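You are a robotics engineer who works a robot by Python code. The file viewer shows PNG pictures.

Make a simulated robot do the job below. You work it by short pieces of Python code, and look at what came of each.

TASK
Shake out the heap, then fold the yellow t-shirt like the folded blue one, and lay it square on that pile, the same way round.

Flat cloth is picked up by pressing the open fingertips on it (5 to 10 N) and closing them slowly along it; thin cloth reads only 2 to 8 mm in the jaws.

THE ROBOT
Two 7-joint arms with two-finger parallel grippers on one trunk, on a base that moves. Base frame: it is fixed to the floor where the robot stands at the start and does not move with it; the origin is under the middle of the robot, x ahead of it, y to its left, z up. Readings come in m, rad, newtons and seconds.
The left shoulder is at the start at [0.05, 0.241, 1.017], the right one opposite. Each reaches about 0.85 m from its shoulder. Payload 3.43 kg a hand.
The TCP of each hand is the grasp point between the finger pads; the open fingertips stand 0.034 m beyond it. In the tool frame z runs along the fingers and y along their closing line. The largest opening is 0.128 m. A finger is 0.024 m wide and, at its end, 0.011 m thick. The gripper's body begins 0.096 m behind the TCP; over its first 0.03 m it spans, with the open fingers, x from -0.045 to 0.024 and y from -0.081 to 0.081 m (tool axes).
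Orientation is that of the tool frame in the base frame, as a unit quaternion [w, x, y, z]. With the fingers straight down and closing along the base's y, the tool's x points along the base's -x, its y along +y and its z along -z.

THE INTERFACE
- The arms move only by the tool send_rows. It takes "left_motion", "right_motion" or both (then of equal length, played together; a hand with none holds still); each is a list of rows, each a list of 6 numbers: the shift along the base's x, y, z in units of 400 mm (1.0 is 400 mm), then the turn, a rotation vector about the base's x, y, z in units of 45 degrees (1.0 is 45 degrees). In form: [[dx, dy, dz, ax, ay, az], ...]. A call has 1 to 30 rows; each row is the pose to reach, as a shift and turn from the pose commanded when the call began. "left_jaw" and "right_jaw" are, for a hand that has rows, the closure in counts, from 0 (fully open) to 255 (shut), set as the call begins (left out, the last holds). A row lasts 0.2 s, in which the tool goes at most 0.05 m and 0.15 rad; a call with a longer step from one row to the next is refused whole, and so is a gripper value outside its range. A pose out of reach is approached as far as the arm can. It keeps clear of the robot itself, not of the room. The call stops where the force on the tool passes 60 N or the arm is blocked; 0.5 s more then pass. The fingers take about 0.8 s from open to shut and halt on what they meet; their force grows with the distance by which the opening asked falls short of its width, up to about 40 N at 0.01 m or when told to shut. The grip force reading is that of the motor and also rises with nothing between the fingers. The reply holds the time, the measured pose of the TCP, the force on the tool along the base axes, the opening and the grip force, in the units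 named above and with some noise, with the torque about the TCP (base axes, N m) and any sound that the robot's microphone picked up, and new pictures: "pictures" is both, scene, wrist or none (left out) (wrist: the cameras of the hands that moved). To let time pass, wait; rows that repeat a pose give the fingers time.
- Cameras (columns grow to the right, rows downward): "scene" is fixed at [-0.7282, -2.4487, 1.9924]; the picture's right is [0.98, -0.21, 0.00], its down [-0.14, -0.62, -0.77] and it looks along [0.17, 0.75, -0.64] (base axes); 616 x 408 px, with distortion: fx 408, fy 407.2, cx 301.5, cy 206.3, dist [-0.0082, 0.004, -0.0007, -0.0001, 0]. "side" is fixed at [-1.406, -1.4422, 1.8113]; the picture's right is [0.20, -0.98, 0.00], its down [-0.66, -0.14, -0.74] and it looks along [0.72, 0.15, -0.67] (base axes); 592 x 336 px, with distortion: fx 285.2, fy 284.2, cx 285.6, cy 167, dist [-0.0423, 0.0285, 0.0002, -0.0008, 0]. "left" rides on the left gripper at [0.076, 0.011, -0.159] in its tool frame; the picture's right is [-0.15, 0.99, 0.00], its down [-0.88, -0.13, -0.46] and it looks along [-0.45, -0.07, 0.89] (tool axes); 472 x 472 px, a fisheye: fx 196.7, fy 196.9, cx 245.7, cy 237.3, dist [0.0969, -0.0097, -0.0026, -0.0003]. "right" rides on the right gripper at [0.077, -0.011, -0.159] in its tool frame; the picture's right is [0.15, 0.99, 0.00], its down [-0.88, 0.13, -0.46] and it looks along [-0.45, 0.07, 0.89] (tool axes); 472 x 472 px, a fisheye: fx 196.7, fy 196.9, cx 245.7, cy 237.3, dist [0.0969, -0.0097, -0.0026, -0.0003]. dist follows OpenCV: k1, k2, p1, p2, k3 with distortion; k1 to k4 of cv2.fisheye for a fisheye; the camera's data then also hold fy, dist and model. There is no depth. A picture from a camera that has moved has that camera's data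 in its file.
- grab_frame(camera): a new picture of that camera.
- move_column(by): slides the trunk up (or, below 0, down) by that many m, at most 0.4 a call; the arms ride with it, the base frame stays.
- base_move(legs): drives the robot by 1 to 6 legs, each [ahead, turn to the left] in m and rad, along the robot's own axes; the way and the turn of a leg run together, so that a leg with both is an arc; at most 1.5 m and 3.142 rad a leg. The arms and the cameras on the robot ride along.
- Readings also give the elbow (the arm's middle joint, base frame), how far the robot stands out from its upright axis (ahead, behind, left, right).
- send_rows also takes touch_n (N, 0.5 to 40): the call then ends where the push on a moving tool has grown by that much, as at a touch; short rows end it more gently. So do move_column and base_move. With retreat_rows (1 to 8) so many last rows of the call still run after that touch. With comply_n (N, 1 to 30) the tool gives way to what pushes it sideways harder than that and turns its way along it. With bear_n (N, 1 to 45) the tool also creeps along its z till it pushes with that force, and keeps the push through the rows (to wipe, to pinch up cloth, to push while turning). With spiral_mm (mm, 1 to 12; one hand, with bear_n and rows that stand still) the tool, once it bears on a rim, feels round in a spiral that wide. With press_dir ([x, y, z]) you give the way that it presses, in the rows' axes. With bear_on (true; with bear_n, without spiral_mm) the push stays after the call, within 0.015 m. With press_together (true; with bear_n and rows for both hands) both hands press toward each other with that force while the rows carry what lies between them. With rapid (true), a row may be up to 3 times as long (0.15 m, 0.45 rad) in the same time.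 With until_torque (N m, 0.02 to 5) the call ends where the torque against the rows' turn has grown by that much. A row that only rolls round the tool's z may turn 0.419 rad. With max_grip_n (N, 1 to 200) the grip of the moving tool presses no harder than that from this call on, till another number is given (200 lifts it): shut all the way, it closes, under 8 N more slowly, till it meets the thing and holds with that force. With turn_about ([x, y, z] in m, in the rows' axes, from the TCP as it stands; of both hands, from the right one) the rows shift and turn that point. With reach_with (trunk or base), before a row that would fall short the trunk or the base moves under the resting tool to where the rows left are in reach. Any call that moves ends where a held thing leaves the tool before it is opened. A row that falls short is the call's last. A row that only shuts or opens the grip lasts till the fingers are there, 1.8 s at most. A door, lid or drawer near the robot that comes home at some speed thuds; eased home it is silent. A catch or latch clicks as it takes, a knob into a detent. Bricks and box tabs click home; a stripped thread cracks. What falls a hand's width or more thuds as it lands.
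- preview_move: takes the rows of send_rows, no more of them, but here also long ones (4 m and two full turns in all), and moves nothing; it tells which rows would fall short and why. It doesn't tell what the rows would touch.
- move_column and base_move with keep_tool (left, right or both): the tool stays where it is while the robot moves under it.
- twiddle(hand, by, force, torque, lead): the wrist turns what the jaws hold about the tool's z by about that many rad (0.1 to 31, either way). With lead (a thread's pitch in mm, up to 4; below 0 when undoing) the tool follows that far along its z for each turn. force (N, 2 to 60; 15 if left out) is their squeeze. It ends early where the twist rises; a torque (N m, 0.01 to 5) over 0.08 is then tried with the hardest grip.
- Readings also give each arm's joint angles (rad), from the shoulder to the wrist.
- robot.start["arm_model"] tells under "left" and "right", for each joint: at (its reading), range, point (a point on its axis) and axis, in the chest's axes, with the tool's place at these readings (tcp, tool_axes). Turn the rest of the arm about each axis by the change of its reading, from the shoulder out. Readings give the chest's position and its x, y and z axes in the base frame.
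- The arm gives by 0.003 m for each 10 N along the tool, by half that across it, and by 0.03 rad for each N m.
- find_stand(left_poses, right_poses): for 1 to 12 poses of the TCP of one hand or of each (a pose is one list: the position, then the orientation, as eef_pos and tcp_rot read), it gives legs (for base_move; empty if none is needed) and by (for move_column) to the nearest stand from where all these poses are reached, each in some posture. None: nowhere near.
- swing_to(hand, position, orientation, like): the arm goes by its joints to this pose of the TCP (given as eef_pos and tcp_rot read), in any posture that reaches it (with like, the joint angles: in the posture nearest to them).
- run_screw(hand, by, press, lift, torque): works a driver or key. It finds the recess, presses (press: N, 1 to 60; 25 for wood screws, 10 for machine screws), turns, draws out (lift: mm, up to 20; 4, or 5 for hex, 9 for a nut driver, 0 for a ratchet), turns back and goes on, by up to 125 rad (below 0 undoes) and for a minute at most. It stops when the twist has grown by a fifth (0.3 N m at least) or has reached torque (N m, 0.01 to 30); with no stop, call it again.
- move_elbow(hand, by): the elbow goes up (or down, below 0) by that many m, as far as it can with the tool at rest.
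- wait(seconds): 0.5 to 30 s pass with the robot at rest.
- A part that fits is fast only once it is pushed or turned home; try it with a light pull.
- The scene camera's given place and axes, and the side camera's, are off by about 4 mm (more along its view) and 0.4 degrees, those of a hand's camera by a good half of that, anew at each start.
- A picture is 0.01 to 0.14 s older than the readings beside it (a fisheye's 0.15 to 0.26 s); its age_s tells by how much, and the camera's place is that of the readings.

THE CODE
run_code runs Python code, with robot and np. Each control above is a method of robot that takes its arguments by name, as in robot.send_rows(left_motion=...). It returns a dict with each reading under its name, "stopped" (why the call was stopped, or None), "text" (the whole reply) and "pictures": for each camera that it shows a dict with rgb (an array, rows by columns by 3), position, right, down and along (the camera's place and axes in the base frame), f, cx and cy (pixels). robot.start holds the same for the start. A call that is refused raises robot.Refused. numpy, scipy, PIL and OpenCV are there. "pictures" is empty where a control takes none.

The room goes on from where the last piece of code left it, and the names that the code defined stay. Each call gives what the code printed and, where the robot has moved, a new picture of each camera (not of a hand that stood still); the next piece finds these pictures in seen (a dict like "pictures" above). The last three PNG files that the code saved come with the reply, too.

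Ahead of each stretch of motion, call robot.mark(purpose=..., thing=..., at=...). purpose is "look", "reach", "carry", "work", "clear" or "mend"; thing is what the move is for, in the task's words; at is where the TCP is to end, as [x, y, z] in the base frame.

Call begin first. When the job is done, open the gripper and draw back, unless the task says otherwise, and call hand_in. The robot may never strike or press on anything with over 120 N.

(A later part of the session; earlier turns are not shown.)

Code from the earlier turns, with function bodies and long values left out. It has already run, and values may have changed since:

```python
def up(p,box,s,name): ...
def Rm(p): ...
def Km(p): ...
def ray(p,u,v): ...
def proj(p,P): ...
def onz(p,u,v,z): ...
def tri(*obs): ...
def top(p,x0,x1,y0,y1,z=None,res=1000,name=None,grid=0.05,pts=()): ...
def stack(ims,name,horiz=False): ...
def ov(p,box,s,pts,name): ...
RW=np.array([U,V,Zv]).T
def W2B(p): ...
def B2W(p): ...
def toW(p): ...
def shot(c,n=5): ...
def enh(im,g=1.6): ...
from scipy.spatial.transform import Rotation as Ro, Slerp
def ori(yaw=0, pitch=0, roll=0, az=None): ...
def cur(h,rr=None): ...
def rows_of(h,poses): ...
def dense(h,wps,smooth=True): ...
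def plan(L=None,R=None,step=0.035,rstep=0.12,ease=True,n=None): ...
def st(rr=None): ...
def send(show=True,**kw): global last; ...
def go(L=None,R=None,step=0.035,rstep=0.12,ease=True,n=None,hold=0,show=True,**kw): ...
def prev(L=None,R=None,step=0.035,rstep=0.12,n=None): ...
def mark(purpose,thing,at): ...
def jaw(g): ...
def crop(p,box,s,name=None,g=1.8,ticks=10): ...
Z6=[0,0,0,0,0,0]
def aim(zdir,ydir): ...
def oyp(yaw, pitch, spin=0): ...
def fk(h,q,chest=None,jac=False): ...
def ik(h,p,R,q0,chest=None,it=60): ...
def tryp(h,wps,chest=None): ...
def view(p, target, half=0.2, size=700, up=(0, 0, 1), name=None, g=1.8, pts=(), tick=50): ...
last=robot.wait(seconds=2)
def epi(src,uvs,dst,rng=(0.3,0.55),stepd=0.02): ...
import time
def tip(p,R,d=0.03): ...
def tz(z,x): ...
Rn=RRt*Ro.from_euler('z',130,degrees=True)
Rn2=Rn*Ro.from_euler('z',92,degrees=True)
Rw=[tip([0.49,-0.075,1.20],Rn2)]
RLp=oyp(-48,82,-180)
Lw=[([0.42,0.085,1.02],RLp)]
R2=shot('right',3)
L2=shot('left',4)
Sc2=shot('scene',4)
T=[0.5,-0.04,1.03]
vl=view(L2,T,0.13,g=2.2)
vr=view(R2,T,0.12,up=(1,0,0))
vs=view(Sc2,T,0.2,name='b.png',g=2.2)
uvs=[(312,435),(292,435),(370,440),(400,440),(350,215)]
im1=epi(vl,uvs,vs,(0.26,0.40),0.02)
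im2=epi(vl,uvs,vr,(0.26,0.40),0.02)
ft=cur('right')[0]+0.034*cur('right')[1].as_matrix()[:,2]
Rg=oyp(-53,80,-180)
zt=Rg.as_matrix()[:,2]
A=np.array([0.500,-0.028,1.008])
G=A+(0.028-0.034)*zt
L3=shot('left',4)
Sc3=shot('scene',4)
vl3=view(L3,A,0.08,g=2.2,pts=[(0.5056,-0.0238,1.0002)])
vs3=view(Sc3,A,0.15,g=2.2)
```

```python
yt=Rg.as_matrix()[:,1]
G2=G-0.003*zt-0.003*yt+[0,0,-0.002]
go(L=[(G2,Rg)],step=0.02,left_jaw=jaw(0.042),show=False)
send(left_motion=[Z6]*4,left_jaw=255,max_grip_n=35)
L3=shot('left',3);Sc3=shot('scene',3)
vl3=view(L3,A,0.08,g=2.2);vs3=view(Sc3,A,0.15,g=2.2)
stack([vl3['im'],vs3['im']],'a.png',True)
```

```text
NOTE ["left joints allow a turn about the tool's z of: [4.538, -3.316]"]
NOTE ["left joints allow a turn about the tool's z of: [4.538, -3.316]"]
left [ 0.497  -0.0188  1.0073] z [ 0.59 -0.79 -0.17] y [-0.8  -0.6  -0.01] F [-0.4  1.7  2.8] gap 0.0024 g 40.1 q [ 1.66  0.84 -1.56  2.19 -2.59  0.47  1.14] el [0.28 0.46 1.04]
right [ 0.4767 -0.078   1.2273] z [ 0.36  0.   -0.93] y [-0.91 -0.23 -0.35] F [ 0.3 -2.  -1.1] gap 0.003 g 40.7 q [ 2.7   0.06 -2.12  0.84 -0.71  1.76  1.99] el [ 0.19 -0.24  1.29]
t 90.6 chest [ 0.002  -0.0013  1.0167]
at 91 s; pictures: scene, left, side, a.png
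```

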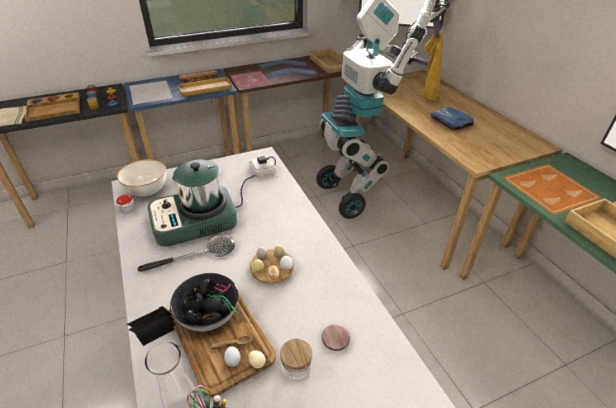

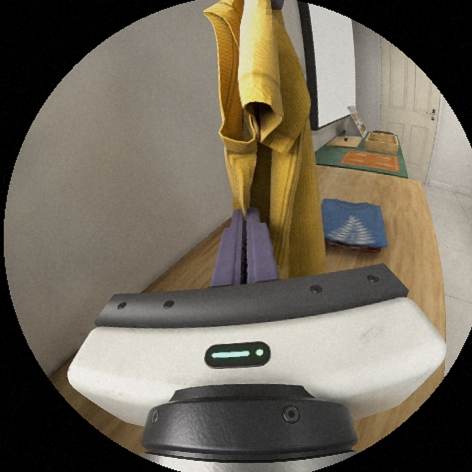

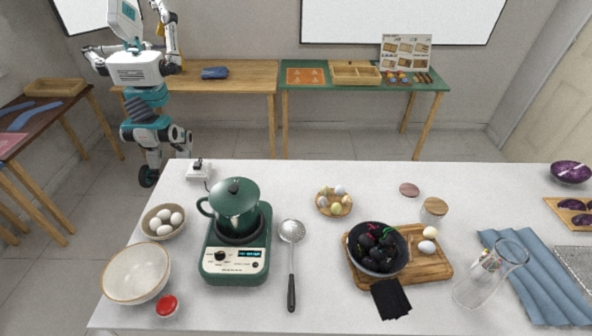

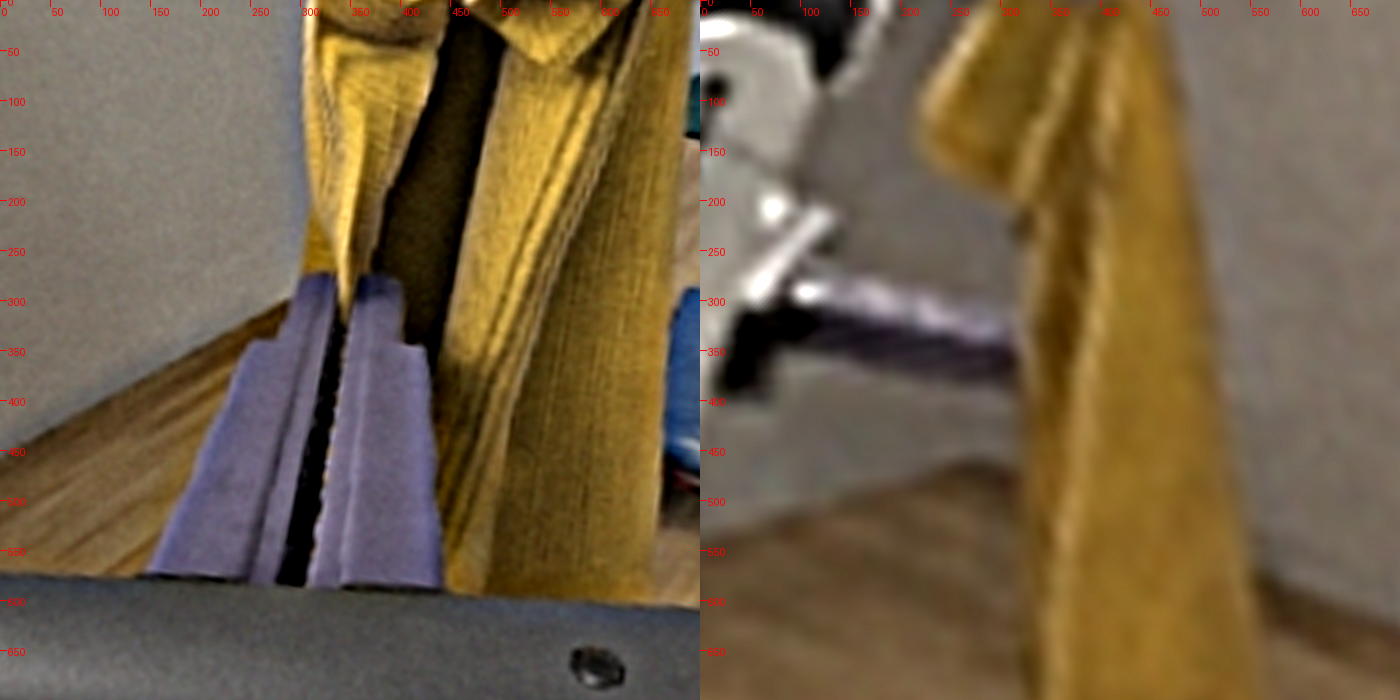

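```python
def rows_of(h,poses):
    p0,R0_=cur(h); out=[]; prv=np.zeros(3)
    for p,R in poses:
        dp=RW@(np.asarray(p,float)-p0); rv=RW@((R*R0_.inv()).as_rotvec()); n=np.linalg.norm(rv)
        if n>2.0:
            alt=rv*(n-2*np.pi)/n
            if np.linalg.norm(alt-prv)<np.linalg.norm(rv-prv): rv=alt
        prv=rv
        out.append([float(x) for x in list(dp/0.4)+list(rv/(np.pi/4))])
    return out
RL=tz([0.62,-0.1,-0.78],[0,-1,0]); RR=tz([0.62,0.1,-0.78],[0,1,0])
RL0=cur('left')[1];RR0=cur('right')[1]
Rmid=RR0*Ro.from_euler('z',-85,degrees=True)
sl=Slerp([0,1],Ro.concatenate([RL0,RL])); sr=Slerp([0,0.5,1],Ro.concatenate([RR0,Rmid,RR]))
print(np.degrees((RR*Rmid.inv()).magnitude()))
Lw=[];Rw=[]
for t in (0.125,0.25,0.375,0.5,0.625,0.75,0.875,1):
    pr=np.array([0.487+0.09*t,-0.078-0.007*t,1.2+0.005*t]); th=np.radians(10+80*t); d_=0.195+0.015*t
    pl=pr+[0.028*(1-t),d_*np.sin(th),-d_*np.cos(th)]
    Lw.append(tip(pl,sl(t)));Rw.append(tip(pr,sr(t)))
tryp('left',Lw);tryp('right',Rw);prev(Lw,Rw,step=0.03,rstep=0.135);print(len(plan(Lw,Rw,step=0.03,rstep=0.135)['left_motion']))
```

```text
84.38635933614232
left [0.505 0.011 1.024] err 0.000 [ 1.88  0.9  -1.66  2.14 -2.1   0.46  0.7 ] el [0.25 0.47 1.08]
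left [0.513 0.041 1.041] err 0.000 [ 1.99  0.92 -1.64  2.07 -1.7   0.59  0.27] el [0.24 0.47 1.1 ]
left [0.521 0.067 1.063] err 0.000 [ 2.01  0.91 -1.54  1.97 -1.51  0.82 -0.  ] el [0.24 0.47 1.1 ]
left [0.528 0.09  1.09 ] err 0.000 [ 2.04  0.86 -1.45  1.85 -1.44  1.05 -0.18] el [0.25 0.46 1.12]
left [0.536 0.108 1.121] err 0.000 [ 2.11  0.77 -1.41  1.7  -1.41  1.25 -0.33] el [0.26 0.44 1.14]
left [0.544 0.121 1.155] err 0.000 [ 2.2   0.67 -1.43  1.53 -1.4   1.41 -0.48] el [0.26 0.41 1.17]
left [0.551 0.128 1.191] err 0.000 [ 2.3   0.54 -1.48  1.33 -1.4   1.54 -0.65] el [0.26 0.38 1.2 ]
left [0.558 0.128 1.228] err 0.000 [ 2.4   0.38 -1.56  1.1  -1.4   1.63 -0.83] el [0.25 0.33 1.23]
right [ 0.487 -0.079  1.229] err 0.000 [ 2.58  0.07 -1.89  0.77 -0.93  1.85  1.65] el [ 0.22 -0.25  1.28]
right [ 0.499 -0.08   1.229] err 0.000 [ 2.53  0.05 -1.81  0.69 -1.03  1.89  1.26] el [ 0.23 -0.24  1.27]
right [ 0.51  -0.081  1.23 ] err 0.000 [ 2.49  0.01 -1.79  0.6  -1.08  1.91  0.84] el [ 0.24 -0.23  1.26]
right [ 0.521 -0.082  1.23 ] err 0.000 [ 2.46 -0.04 -1.77  0.48 -1.12  1.93  0.41] el [ 0.25 -0.21  1.26]
right [ 0.53  -0.082  1.23 ] err 0.000 [ 2.48  0.03 -1.75  0.64 -1.17  1.84  0.12] el [ 0.24 -0.23  1.26]
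right [ 0.539 -0.083  1.23 ] err 0.000 [ 2.48  0.1  -1.72  0.8  -1.23  1.75 -0.16] el [ 0.24 -0.26  1.26]
right [ 0.548 -0.085  1.229] err 0.000 [ 2.46  0.18 -1.67  0.93 -1.3   1.67 -0.47] el [ 0.25 -0.28  1.25]
right [ 0.558 -0.088  1.228] err 0.000 [ 2.42  0.26 -1.61  1.02 -1.35  1.59 -0.8 ] el [ 0.25 -0.3   1.25]
every row is in reach
23
at 91 s; pictures: scene, side
```

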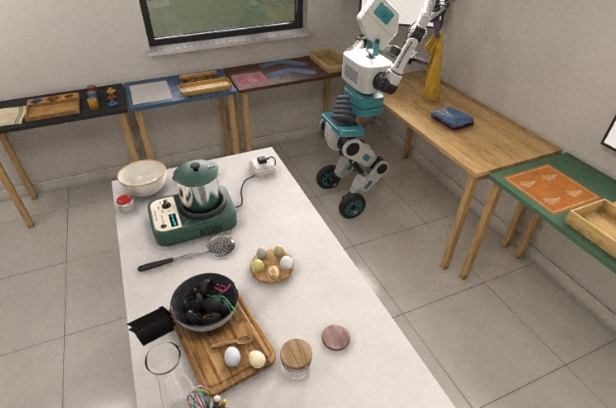

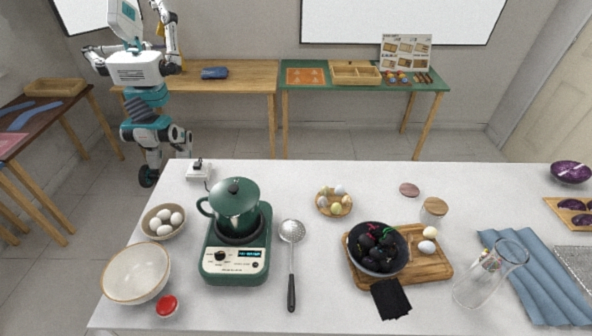

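```python
mark("work","shake out the heap",Lw[-1][0])
go(Lw,Rw,step=0.03,rstep=0.135)
time.sleep(0.8)
R3=shot('right',2);L3=shot('left',2);Sc2=shot('scene',3);Sd2=shot('side',3)
T=[0.58,0.02,1.08]
stack([view(R3,T,0.28,up=(1,0,0.3))['im'],view(L3,T,0.28,up=(1,0,0.3))['im']],'a.png',True)
stack([view(Sc2,T,0.33)['im'],view(Sd2,T,0.33)['im']],'b.png',True)
```

```text
NOTE ["left joints allow a turn about the tool's z of: [2.094, -4.014]", "right joints allow a turn about the tool's z of: [4.014, -2.094]"]
left [0.5579 0.1275 1.2281] z [ 0.62 -0.1  -0.78] y [-0.78 -0.   -0.63] F [-0.7 -0.5 -1.3] gap 0.0024 g 39.7 q [ 2.55  0.36 -1.85  1.11 -1.17  1.49 -0.87] el [0.22 0.33 1.26]
right [ 0.5582 -0.0877  1.229 ] z [ 0.62  0.1  -0.78] y [ 0.78 -0.    0.62] F [ 0.1 -2.4 -3.1] gap 0.003 g 40.1 q [ 2.53  0.24 -1.83  1.02 -1.17  1.49 -0.83] el [ 0.23 -0.3   1.26]
t 95.9 chest [ 0.0019 -0.0012  1.0166]
at 98 s; pictures: scene, right, left, side, a.png, b.png
```

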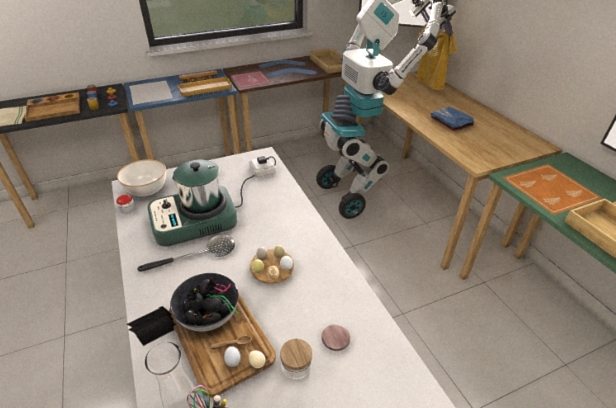

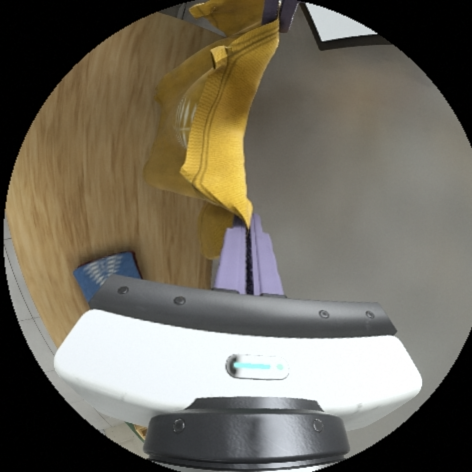

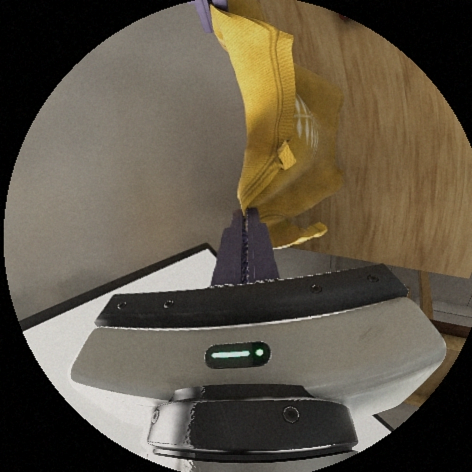

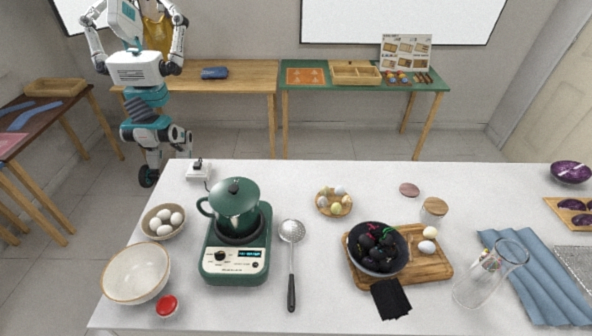

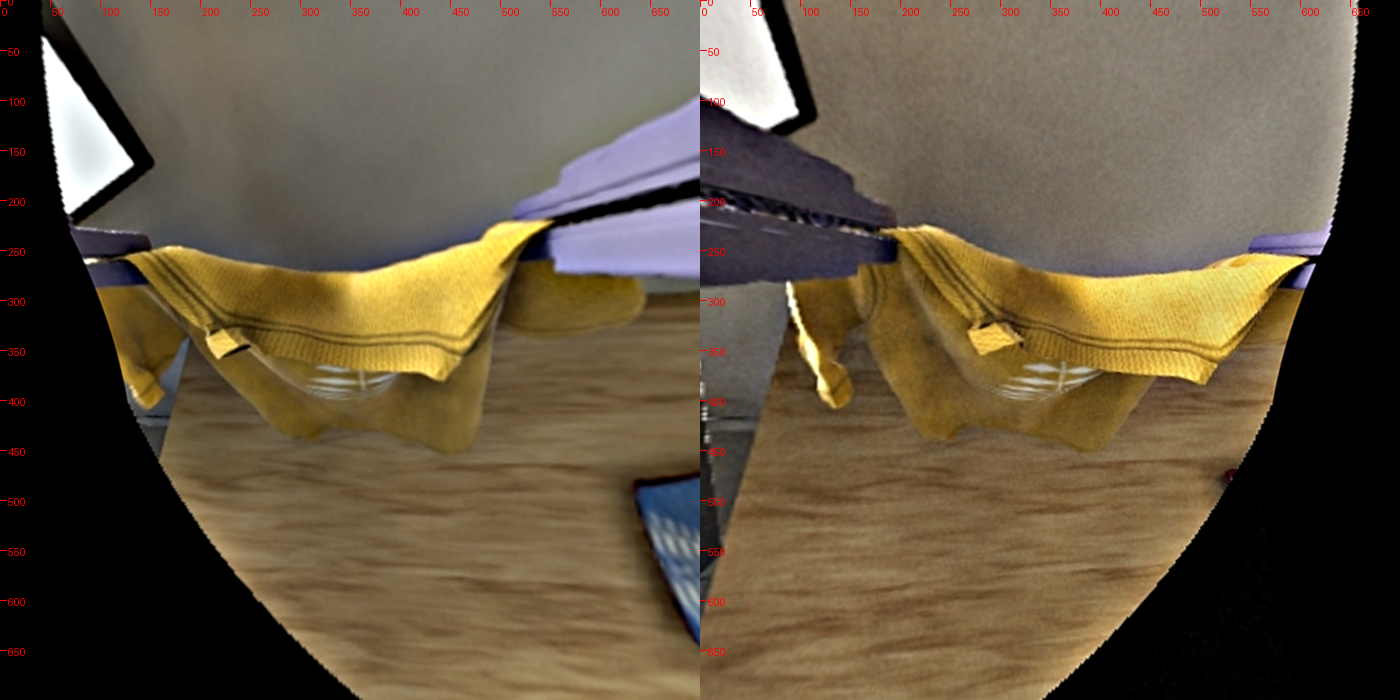

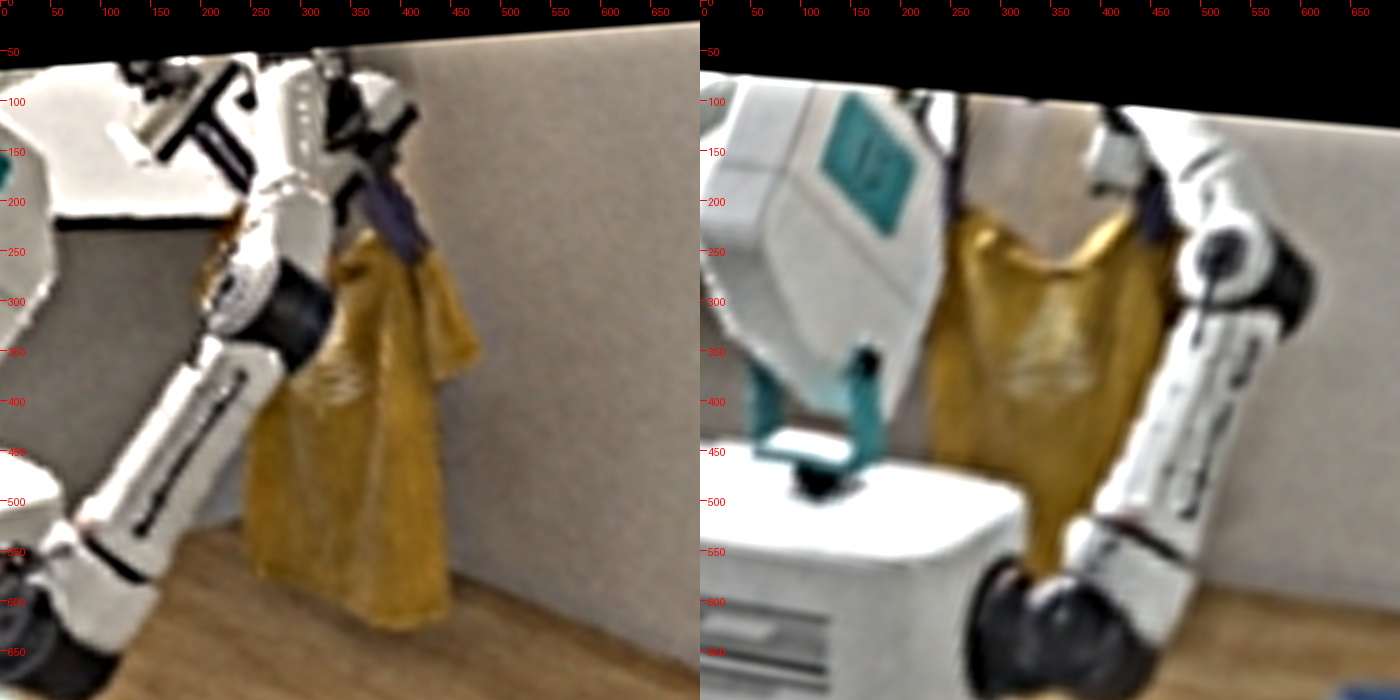

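```python
RLm=tz([0.80,-0.1,-0.58],[0,-1,0]); RRm=tz([0.80,0.1,-0.58],[0,1,0])
Lw=[tip([0.715,0.1435,1.185],RLm)];Rw=[tip([0.715,-0.0935,1.185],RRm)]
mark("carry","yellow t-shirt",Rw[-1][0])
go(Lw,Rw,step=0.025)
time.sleep(0.8)
R3=shot('right',2);L3=shot('left',2);Sc2=shot('scene',3);Sd2=shot('side',3)
T=[0.71,0.02,1.06]
stack([view(R3,T,0.28,up=(1,0,0.3))['im'],view(L3,T,0.28,up=(1,0,0.3))['im']],'a.png',True)
stack([view(Sc2,T,0.33)['im'],view(Sd2,T,0.33)['im']],'b.png',True)
```

```text
NOTE ["left joints allow a turn about the tool's z of: [1.92, -4.014]", "right joints allow a turn about the tool's z of: [4.014, -2.094]"]
left [0.6916 0.1475 1.2025] z [ 0.8  -0.1  -0.59] y [-0.59  0.   -0.81] F [-1.6  0.9  0.4] gap 0.0024 g 39.7 q [ 2.35  0.34 -1.9   0.98 -1.4   1.11 -0.96] el [0.27 0.32 1.22]
right [ 0.6908 -0.0967  1.202 ] z [ 0.8   0.1  -0.59] y [ 0.59 -0.    0.81] F [-1.8 -3.8 -1.3] gap 0.003 g 40.0 q [ 2.34  0.19 -1.92  0.88 -1.36  1.11 -0.91] el [ 0.28 -0.28  1.23]
t 99.6 chest [ 0.002  -0.0013  1.0169]
at 102 s; pictures: scene, right, left, side, a.png, b.png
```

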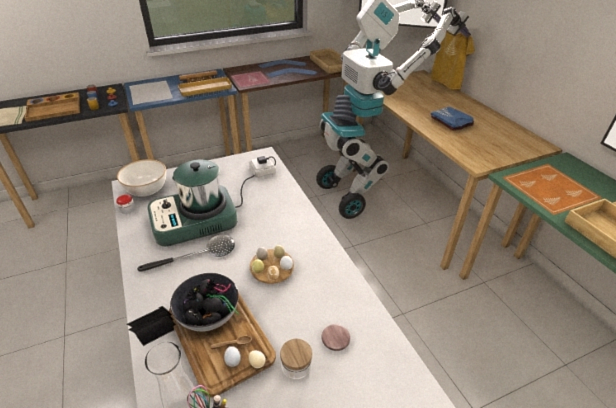

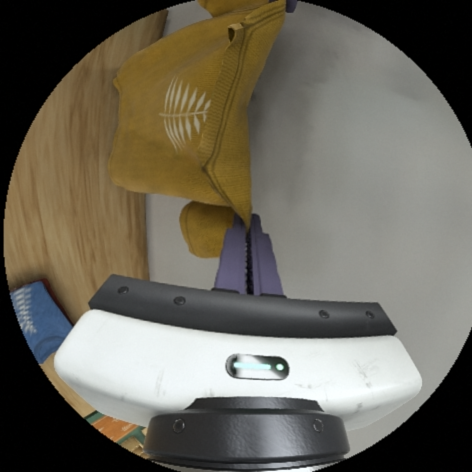

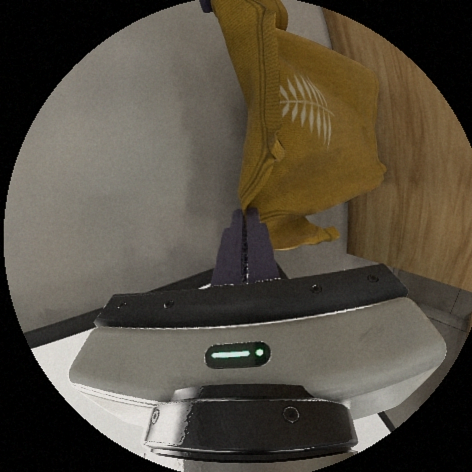

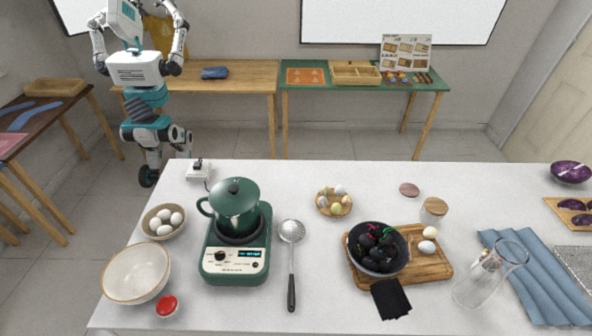

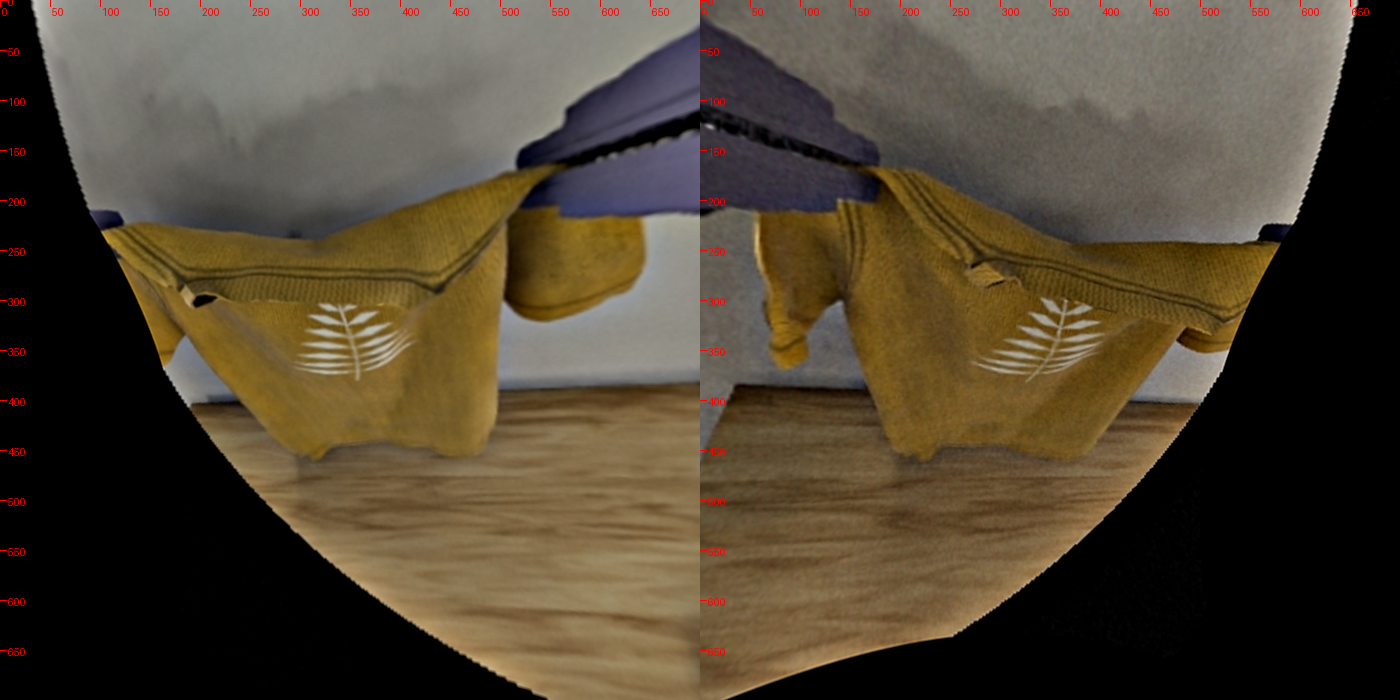

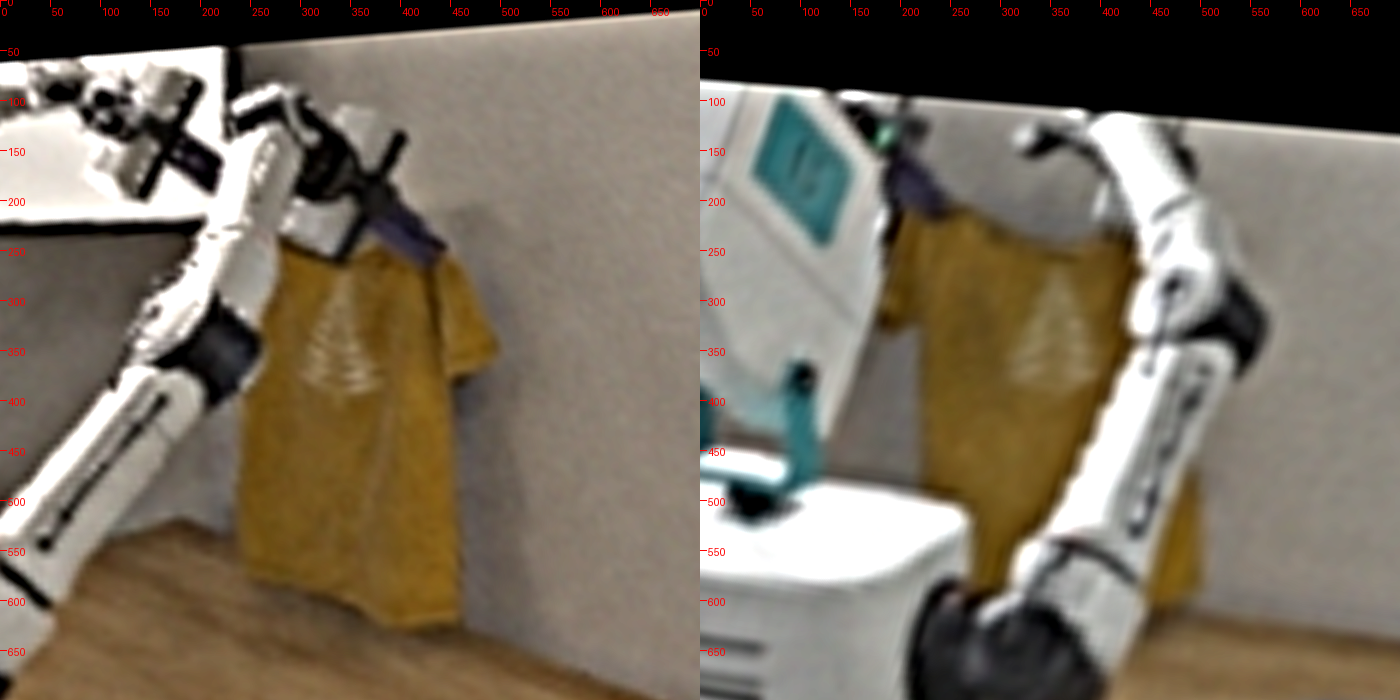

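```python
RLe=tz([0.14,0.0,-0.99],[0,-1,0]); RRe=tz([0.14,0.0,-0.99],[0,1,0])
sl=Slerp([0,1],Ro.concatenate([RLm,RLe])); sr=Slerp([0,1],Ro.concatenate([RRm,RRe]))
Lw=[];Rw=[]
for a,z,w,t in [(0.70,1.135,0.123,0.03),(0.63,1.065,0.125,0.2),(0.53,0.985,0.125,0.45),(0.43,0.915,0.125,0.72),(0.36,0.865,0.125,0.9),(0.318,0.835,0.125,1)]:
    Lw.append(tip([a,0.025+w,z],sl(t)));Rw.append(tip([a,0.025-w,z],sr(t)))
prev(Lw,Rw,step=0.028)
```

```text
every row is in reach
at 103 s; pictures: scene, side
```

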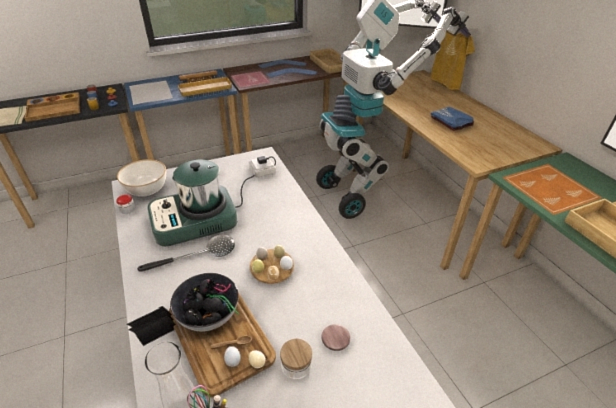

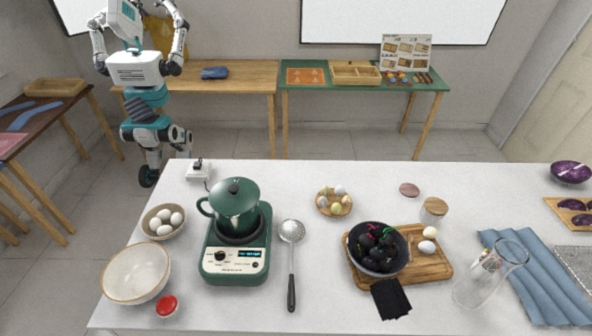

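```python
mark("work","lay the yellow t-shirt flat",Rw[-1][0])
go(Lw,Rw,step=0.028)
R3=shot('right',3);L3=shot('left',3);Sc2=shot('scene',3)
stack([enh(top(p,0.2,0.75,-0.25,0.32,z=0.785,res=1300)) for p in(L3,R3)],'a.png',True)
view(Sc2,[0.48,0.03,0.82],0.3,name='b.png');
```

```text
NOTE ["left joints allow a turn about the tool's z of: [2.967, -3.316]", "right joints allow a turn about the tool's z of: [3.665, -3.142]"]
left [0.3134 0.1496 0.8647] z [ 0.14  0.   -0.99] y [-0.99 -0.   -0.14] F [-0.3  0.5 -0.3] gap 0.0024 g 40.3 q [ 2.44  0.7  -2.11  2.4  -1.2   1.18 -0.08] el [0.22 0.43 1.2 ]
right [ 0.313  -0.0993  0.8644] z [ 0.14 -0.   -0.99] y [0.99 0.   0.14] F [ 0.7 -1.9  0.1] gap 0.003 g 40.4 q [ 2.41  0.48 -2.05  2.31 -1.15  1.1   0.  ] el [ 0.25 -0.37  1.22]
t 107.6 chest [ 0.002  -0.0013  1.0169]
at 109 s; pictures: scene, right, left, side, a.png, b.png
```

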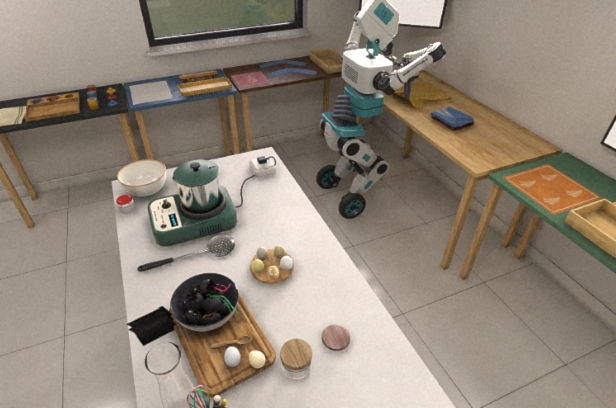

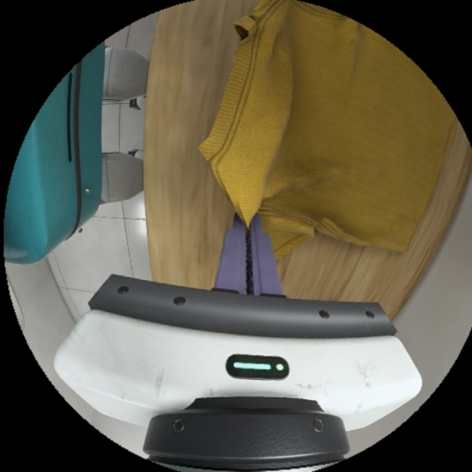

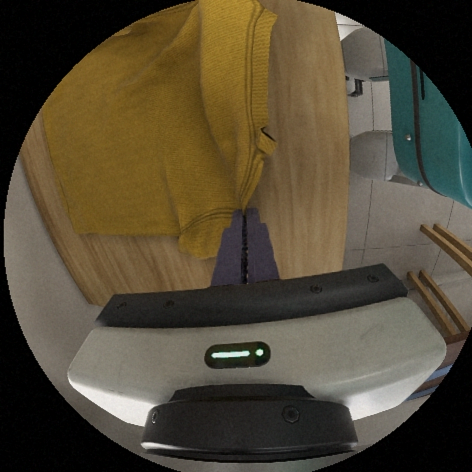

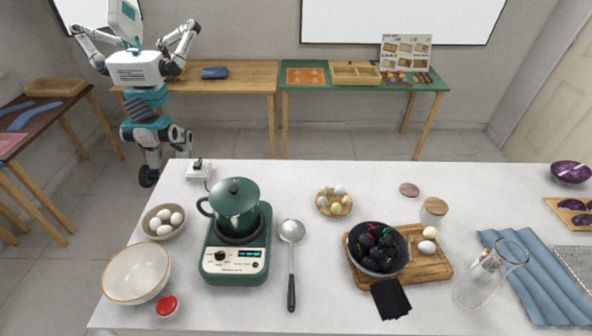

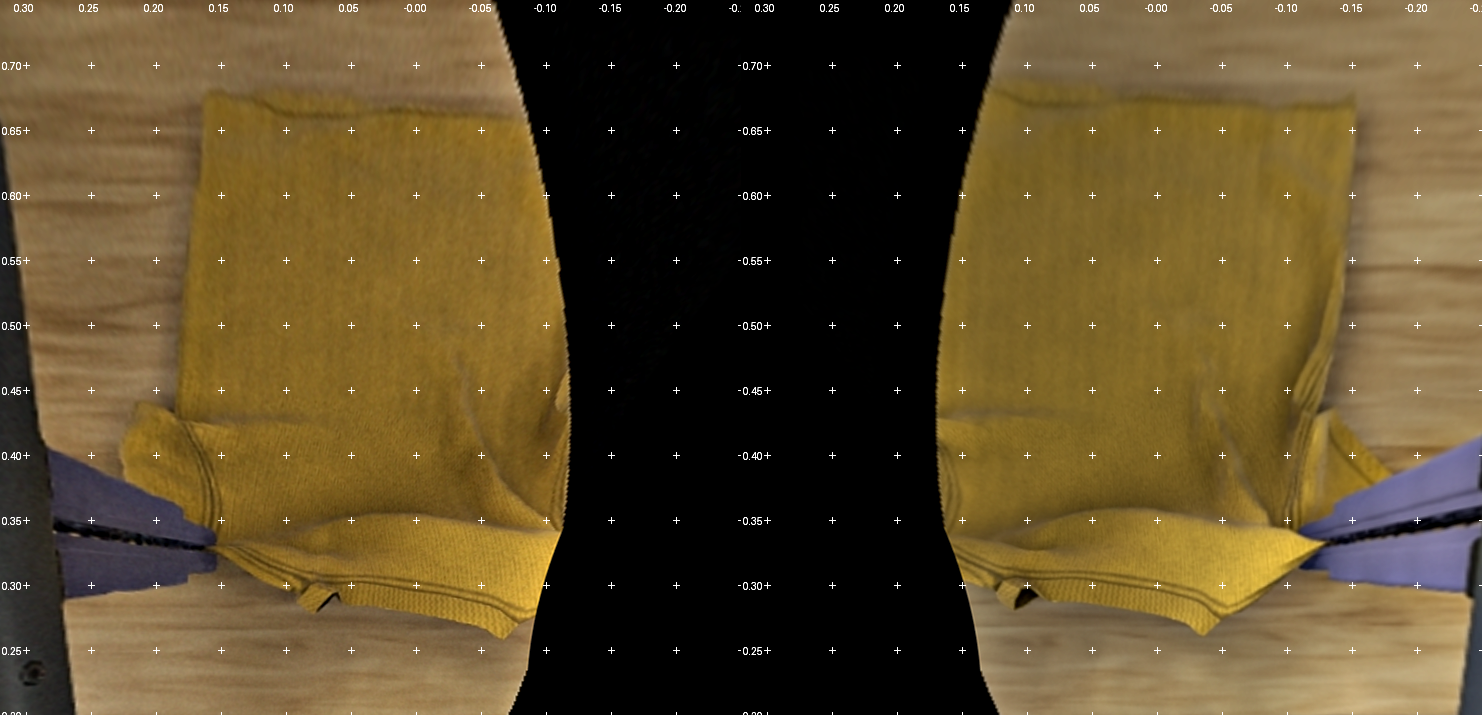

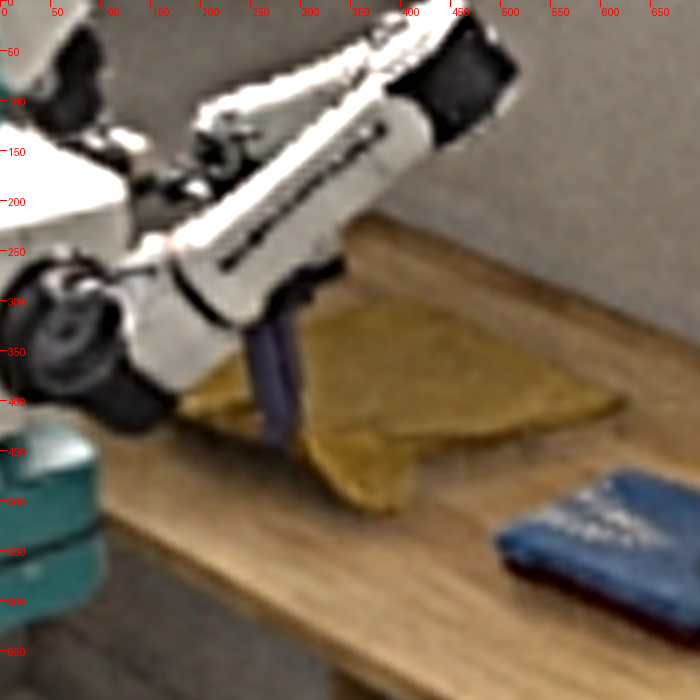

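```python
RLd=tz([0.03,0.0,-1],[0,-1,0]); RRd=tz([0.03,0.0,-1],[0,1,0])
Lw=[tip([0.298,0.15,0.812],RLd),tip([0.288,0.15,0.792],RLd)];Rw=[tip([0.298,-0.10,0.812],RRd),tip([0.288,-0.10,0.792],RRd)]
prev(Lw,Rw,step=0.015)
mark("work","lay the yellow t-shirt flat",Rw[-1][0])
go(Lw,Rw,step=0.015)
mark("clear","yellow t-shirt",[0.30,-0.10,0.88])
send(left_motion=[Z6]*2,right_motion=[Z6]*2,left_jaw=jaw(0.035),right_jaw=jaw(0.035),show=False)
Lw=[([0.285,0.15,0.87],RLd),([0.36,0.14,0.96],ori(50,5)),([0.50,0.10,0.99],ori(0,15))]
Rw=[([0.285,-0.10,0.87],RRd),([0.32,-0.14,0.94],ori(-50)),([0.37,-0.17,0.97],ori(-5))]
go(Lw,Rw,step=0.035,rstep=0.135,left_jaw=jaw(0.04),right_jaw=jaw(0.04))
R4=shot('right',4);L4=shot('left',4);Sc2=shot('scene',3)
stack([enh(top(p,0.2,0.75,-0.27,0.32,z=0.782,res=1300)) for p in(L4,R4)],'a.png',True)
view(Sc2,[0.48,0.03,0.82],0.3,name='b.png');
```

```text
every row is in reach
NOTE ["left joints allow a turn about the tool's z of: [2.967, -3.316]", "right joints allow a turn about the tool's z of: [3.665, -3.142]"]
left [0.2871 0.15   0.823 ] z [ 0.03 -0.   -1.  ] y [-1.   -0.   -0.03] F [ 0.7 -0.2  1.6] gap 0.0024 g 40.5 q [ 2.35  0.68 -2.17  2.44 -1.24  1.1  -0.06] el [0.24 0.42 1.18]
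right [ 0.2874 -0.1008  0.8227] z [ 0.03  0.   -1.  ] y [1.   0.   0.03] F [ 1.1 -1.5  1.4] gap 0.003 g 40.0 q [ 2.31  0.46 -2.09  2.35 -1.18  1.04  0.04] el [ 0.27 -0.36  1.2 ]
t 110.6 chest [ 0.0019 -0.0013  1.0174]
NOTE ["left joints allow a turn about the tool's z of: [2.967, -3.316]", "right joints allow a turn about the tool's z of: [3.665, -3.142]"]
NOTE ["left joints allow a turn about the tool's z of: [0.873, -5.411]", "right joints allow a turn about the tool's z of: [5.236, -1.222]"]
left [0.5005 0.1001 0.9899] z [ 0.26  0.   -0.97] y [-0.  1. -0.] F [-0.5  0.7 -0.1] gap 0.0405 g 0.1 q [ 2.22  0.45 -1.8   1.58 -1.23  1.52 -2.06] el [0.29 0.36 1.19]
right [ 0.3702 -0.1706  0.97  ] z [ 0.    0.01 -1.  ] y [0.09 1.   0.01] F [-1.3 -1.1 -2. ] gap 0.04 g 0.0 q [ 2.23  0.75 -1.72  1.94 -1.01  1.68 -1.87] el [ 0.24 -0.44  1.16]
t 119.6 chest [ 0.002  -0.0013  1.016 ]
at 120 s; pictures: scene, right, left, side, a.png, b.png
```

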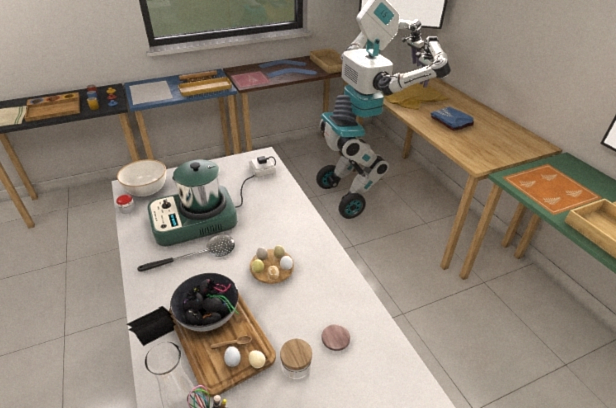

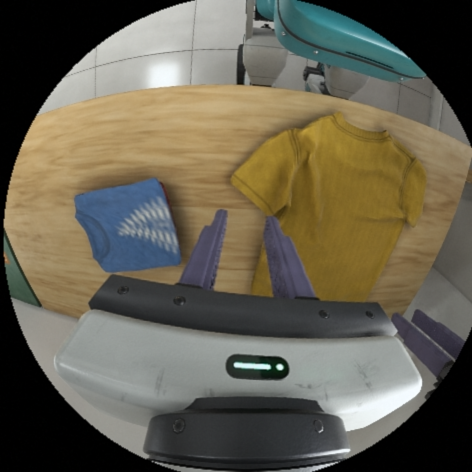

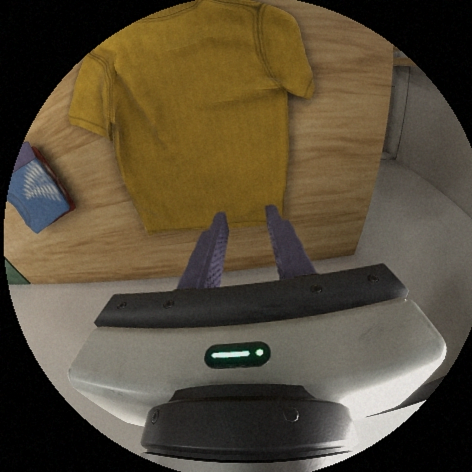

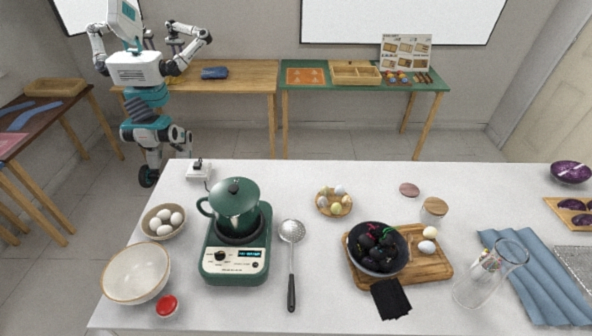

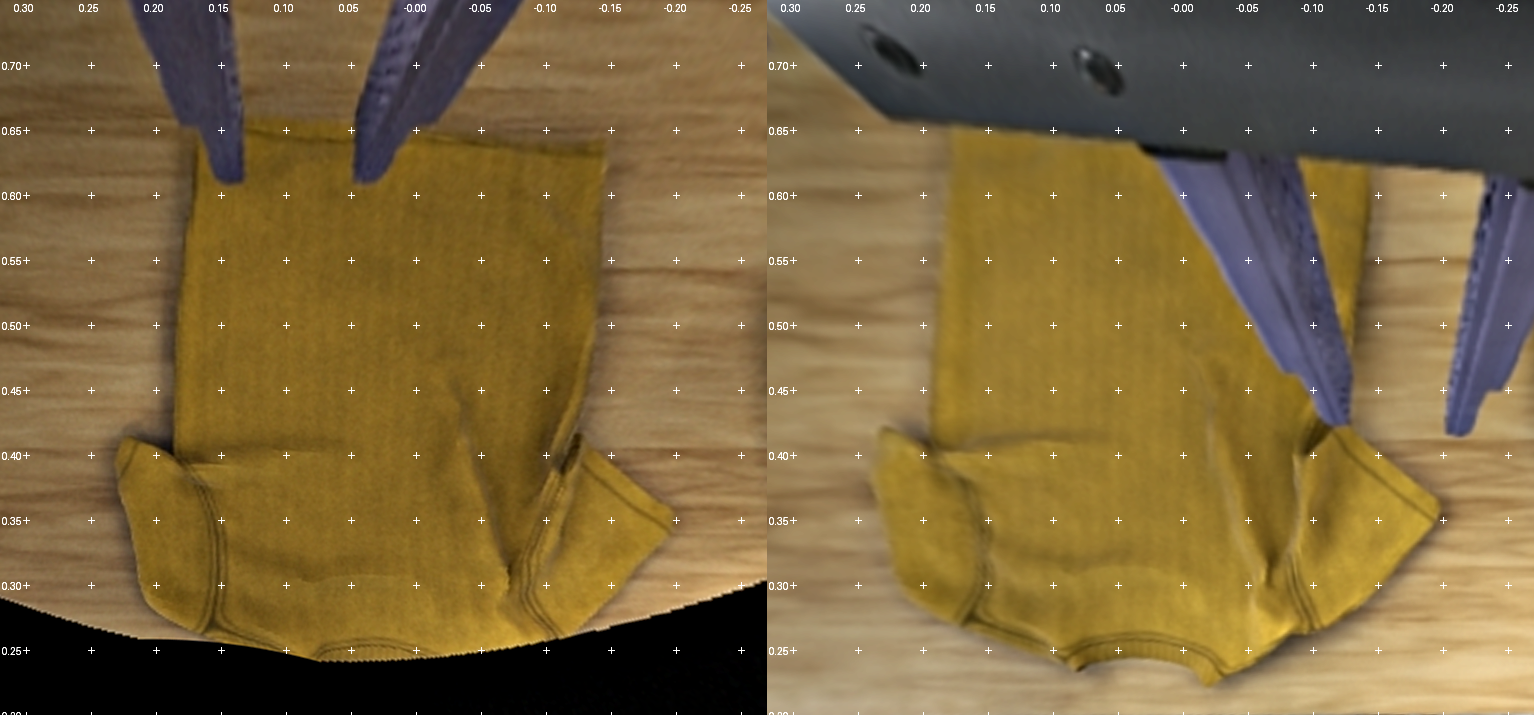

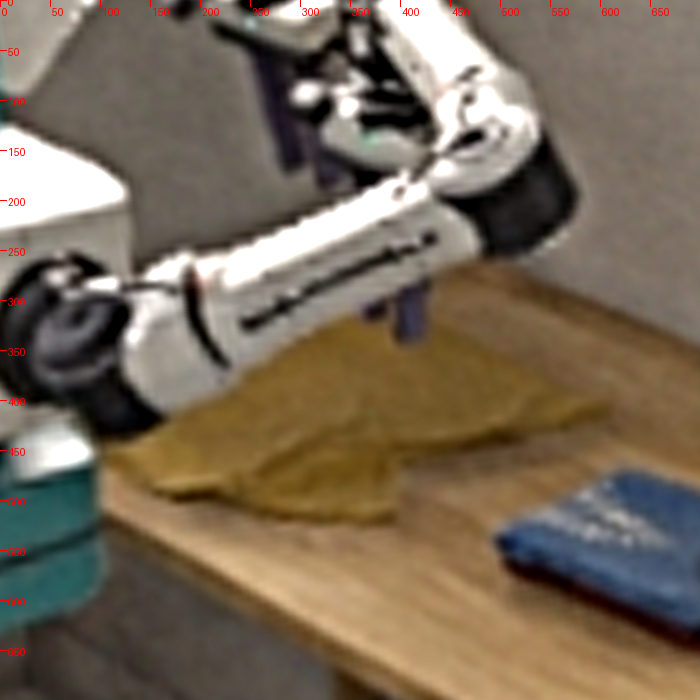

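```python
def con(p,R,sx=None):
    # TCP pose that puts the lowest fingertip corner at p
    M=R.as_matrix(); s=-np.sign(M[2,0])*min(0.010,abs(M[2,0])*0.04) if sx is None else sx
    return (np.asarray(p,float)-0.034*M[:,2]-s*M[:,0],R)
RLg=oyp(-10,32); RRg=ori(-3)
gL=np.array([0.612,-0.122]); gR=np.array([0.35,-0.167])
Lw=[con([*gL,0.86],RLg),con([*gL,0.795],RLg)]; Rw=[con([*gR,0.86],RRg),con([*gR,0.795],RRg)]
tryp('left',Lw+[con([*gL,0.775],RLg)]);tryp('right',Rw)
def rolled(R,deg): return Ro.from_rotvec(np.radians([deg,0,0]))*R
Lf=[tip([0.618,-0.10,0.835],rolled(RLg,-20)),tip([0.62,-0.05,0.80],rolled(RLg,-42))]
Rf=[tip([0.355,-0.09,0.88],rolled(RRg,-15)),tip([0.36,0.02,0.80],rolled(RRg,-35))]
tryp('left',Lf);tryp('right',Rf)
prev(Lw+Lf,Rw+Rf)
```

```text
left [ 0.603 -0.12   0.894] err 0.000 [ 1.88 -0.16 -1.78  1.04 -1.67  1.22 -2.05] el [0.34 0.17 1.1 ]
left [ 0.603 -0.12   0.829] err 0.000 [ 1.73 -0.15 -1.78  1.08 -1.83  1.18 -1.98] el [0.35 0.17 1.06]
left [ 0.603 -0.12   0.809] err 0.000 [ 1.68 -0.15 -1.76  1.08 -1.9   1.18 -1.97] el [0.36 0.17 1.04]
right [ 0.35  -0.167  0.894] err 0.000 [ 2.1   0.79 -1.76  2.14 -1.16  1.55 -1.79] el [ 0.25 -0.45  1.13]
right [ 0.35  -0.167  0.829] err 0.000 [ 1.94  0.8  -1.8   2.2  -1.34  1.45 -1.74] el [ 0.26 -0.45  1.1 ]
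left [ 0.602 -0.089  0.858] err 0.000 [ 1.79  0.17 -1.8   1.42 -1.81  0.87 -1.79] el [0.36 0.27 1.08]
left [ 0.604 -0.031  0.817] err 0.000 [ 1.53  0.52 -1.72  1.62 -2.03  0.49 -1.71] el [0.33 0.38 1.  ]
right [ 0.355 -0.082  0.909] err 0.000 [ 2.2   0.28 -1.83  1.87 -1.04  1.62 -1.65] el [ 0.3  -0.31  1.19]
right [0.36  0.037 0.825] err 0.002 [ 1.91 -0.37 -1.91  1.25 -1.15  1.86 -1.6 ] el [ 0.32 -0.11  1.1 ]
right hand would fall short: row 18 (row 18: the arm would meet the robot's body; short by 0.009 m and 0.017 rad; no clear posture reaches the last pose from here; it does with the tool turned by [0.157, 0.175, -0.105] rad about the base axes; with reach_with the robot looks for a place from which the rows are in reach)
at 120 s; pictures: scene, side
```

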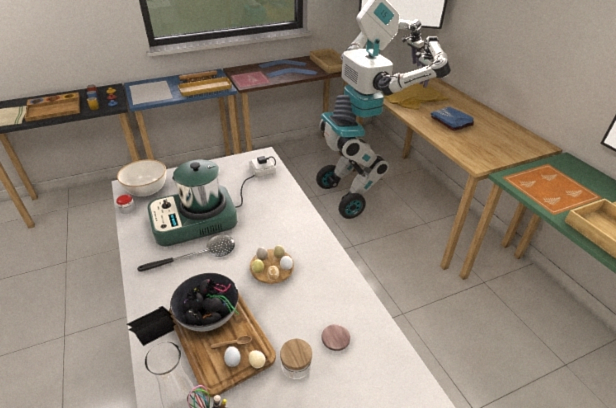

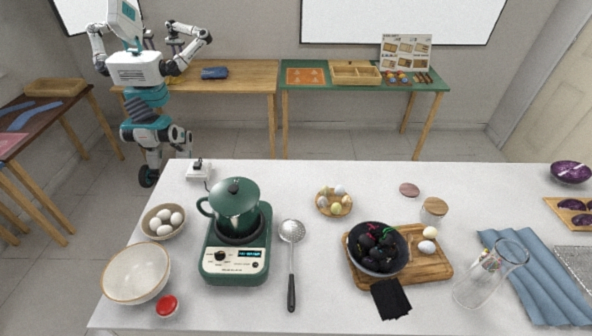

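```python
def spheres(h,q):
    t,Rt,pts,axs=fk(h,q); out=[]
    def seg(a,b,r,n=6):
        for s in np.linspace(0,1,n): out.append((*(a+(b-a)*s),r))
    seg(pts[1],pts[3],0.05);seg(pts[3],pts[5],0.043);seg(pts[5],t-0.13*Rt[:,2],0.04)
    c=t-0.115*Rt[:,2]-0.01*Rt[:,0]; seg(c-0.06*Rt[:,1],c+0.06*Rt[:,1],0.037)
    seg(t-0.159*Rt[:,2]+0.04*Rt[:,0],t-0.159*Rt[:,2]+0.08*Rt[:,0],0.018,3)
    seg(t-0.08*Rt[:,2],t+0.02*Rt[:,2],0.025,4)
    return np.array(out)
def clear(Lw,Rw):
    ql=last['left_joint angles'];qr=last['right_joint angles']; pl=cur('left');pr=cur('right'); res=[]
    for a,b in zip(Lw,Rw):
        for s in (0.5,1):
            A=(pl[0]+(np.array(a[0])-pl[0])*s,Slerp([0,1],Ro.concatenate([pl[1],a[1]]))(s)); B=(pr[0]+(np.array(b[0])-pr[0])*s,Slerp([0,1],Ro.concatenate([pr[1],b[1]]))(s))
            ql,_,_=ik('left',A[0],A[1],ql,it=30);qr,_,_=ik('right',B[0],B[1],qr,it=30)
            X=spheres('left',ql);Y=spheres('right',qr)
            D=np.linalg.norm(X[:,None,:3]-Y[None,:,:3],axis=2)-X[:,None,3]-Y[None,:,3]; res.append(round(float(D.min()),3))
        pl=A;pr=B
    print('gaps',res)
RRg=oyp(-3,10)
Rw=[con([*gR,0.86],RRg),con([*gR,0.795],RRg)]
Rf=[tip([0.352,-0.10,0.88],rolled(oyp(-3,18),-3)),tip([0.355,0.02,0.80],rolled(oyp(-3,22),-12))]
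clear(Lw+Lf,Rw+Rf); prev(Lw+Lf,Rw+Rf)
```

```text
gaps [0.068, 0.057, 0.057, 0.057, 0.076, 0.082, 0.081, 0.075]
every row is in reach
at 120 s; pictures: scene, side
```

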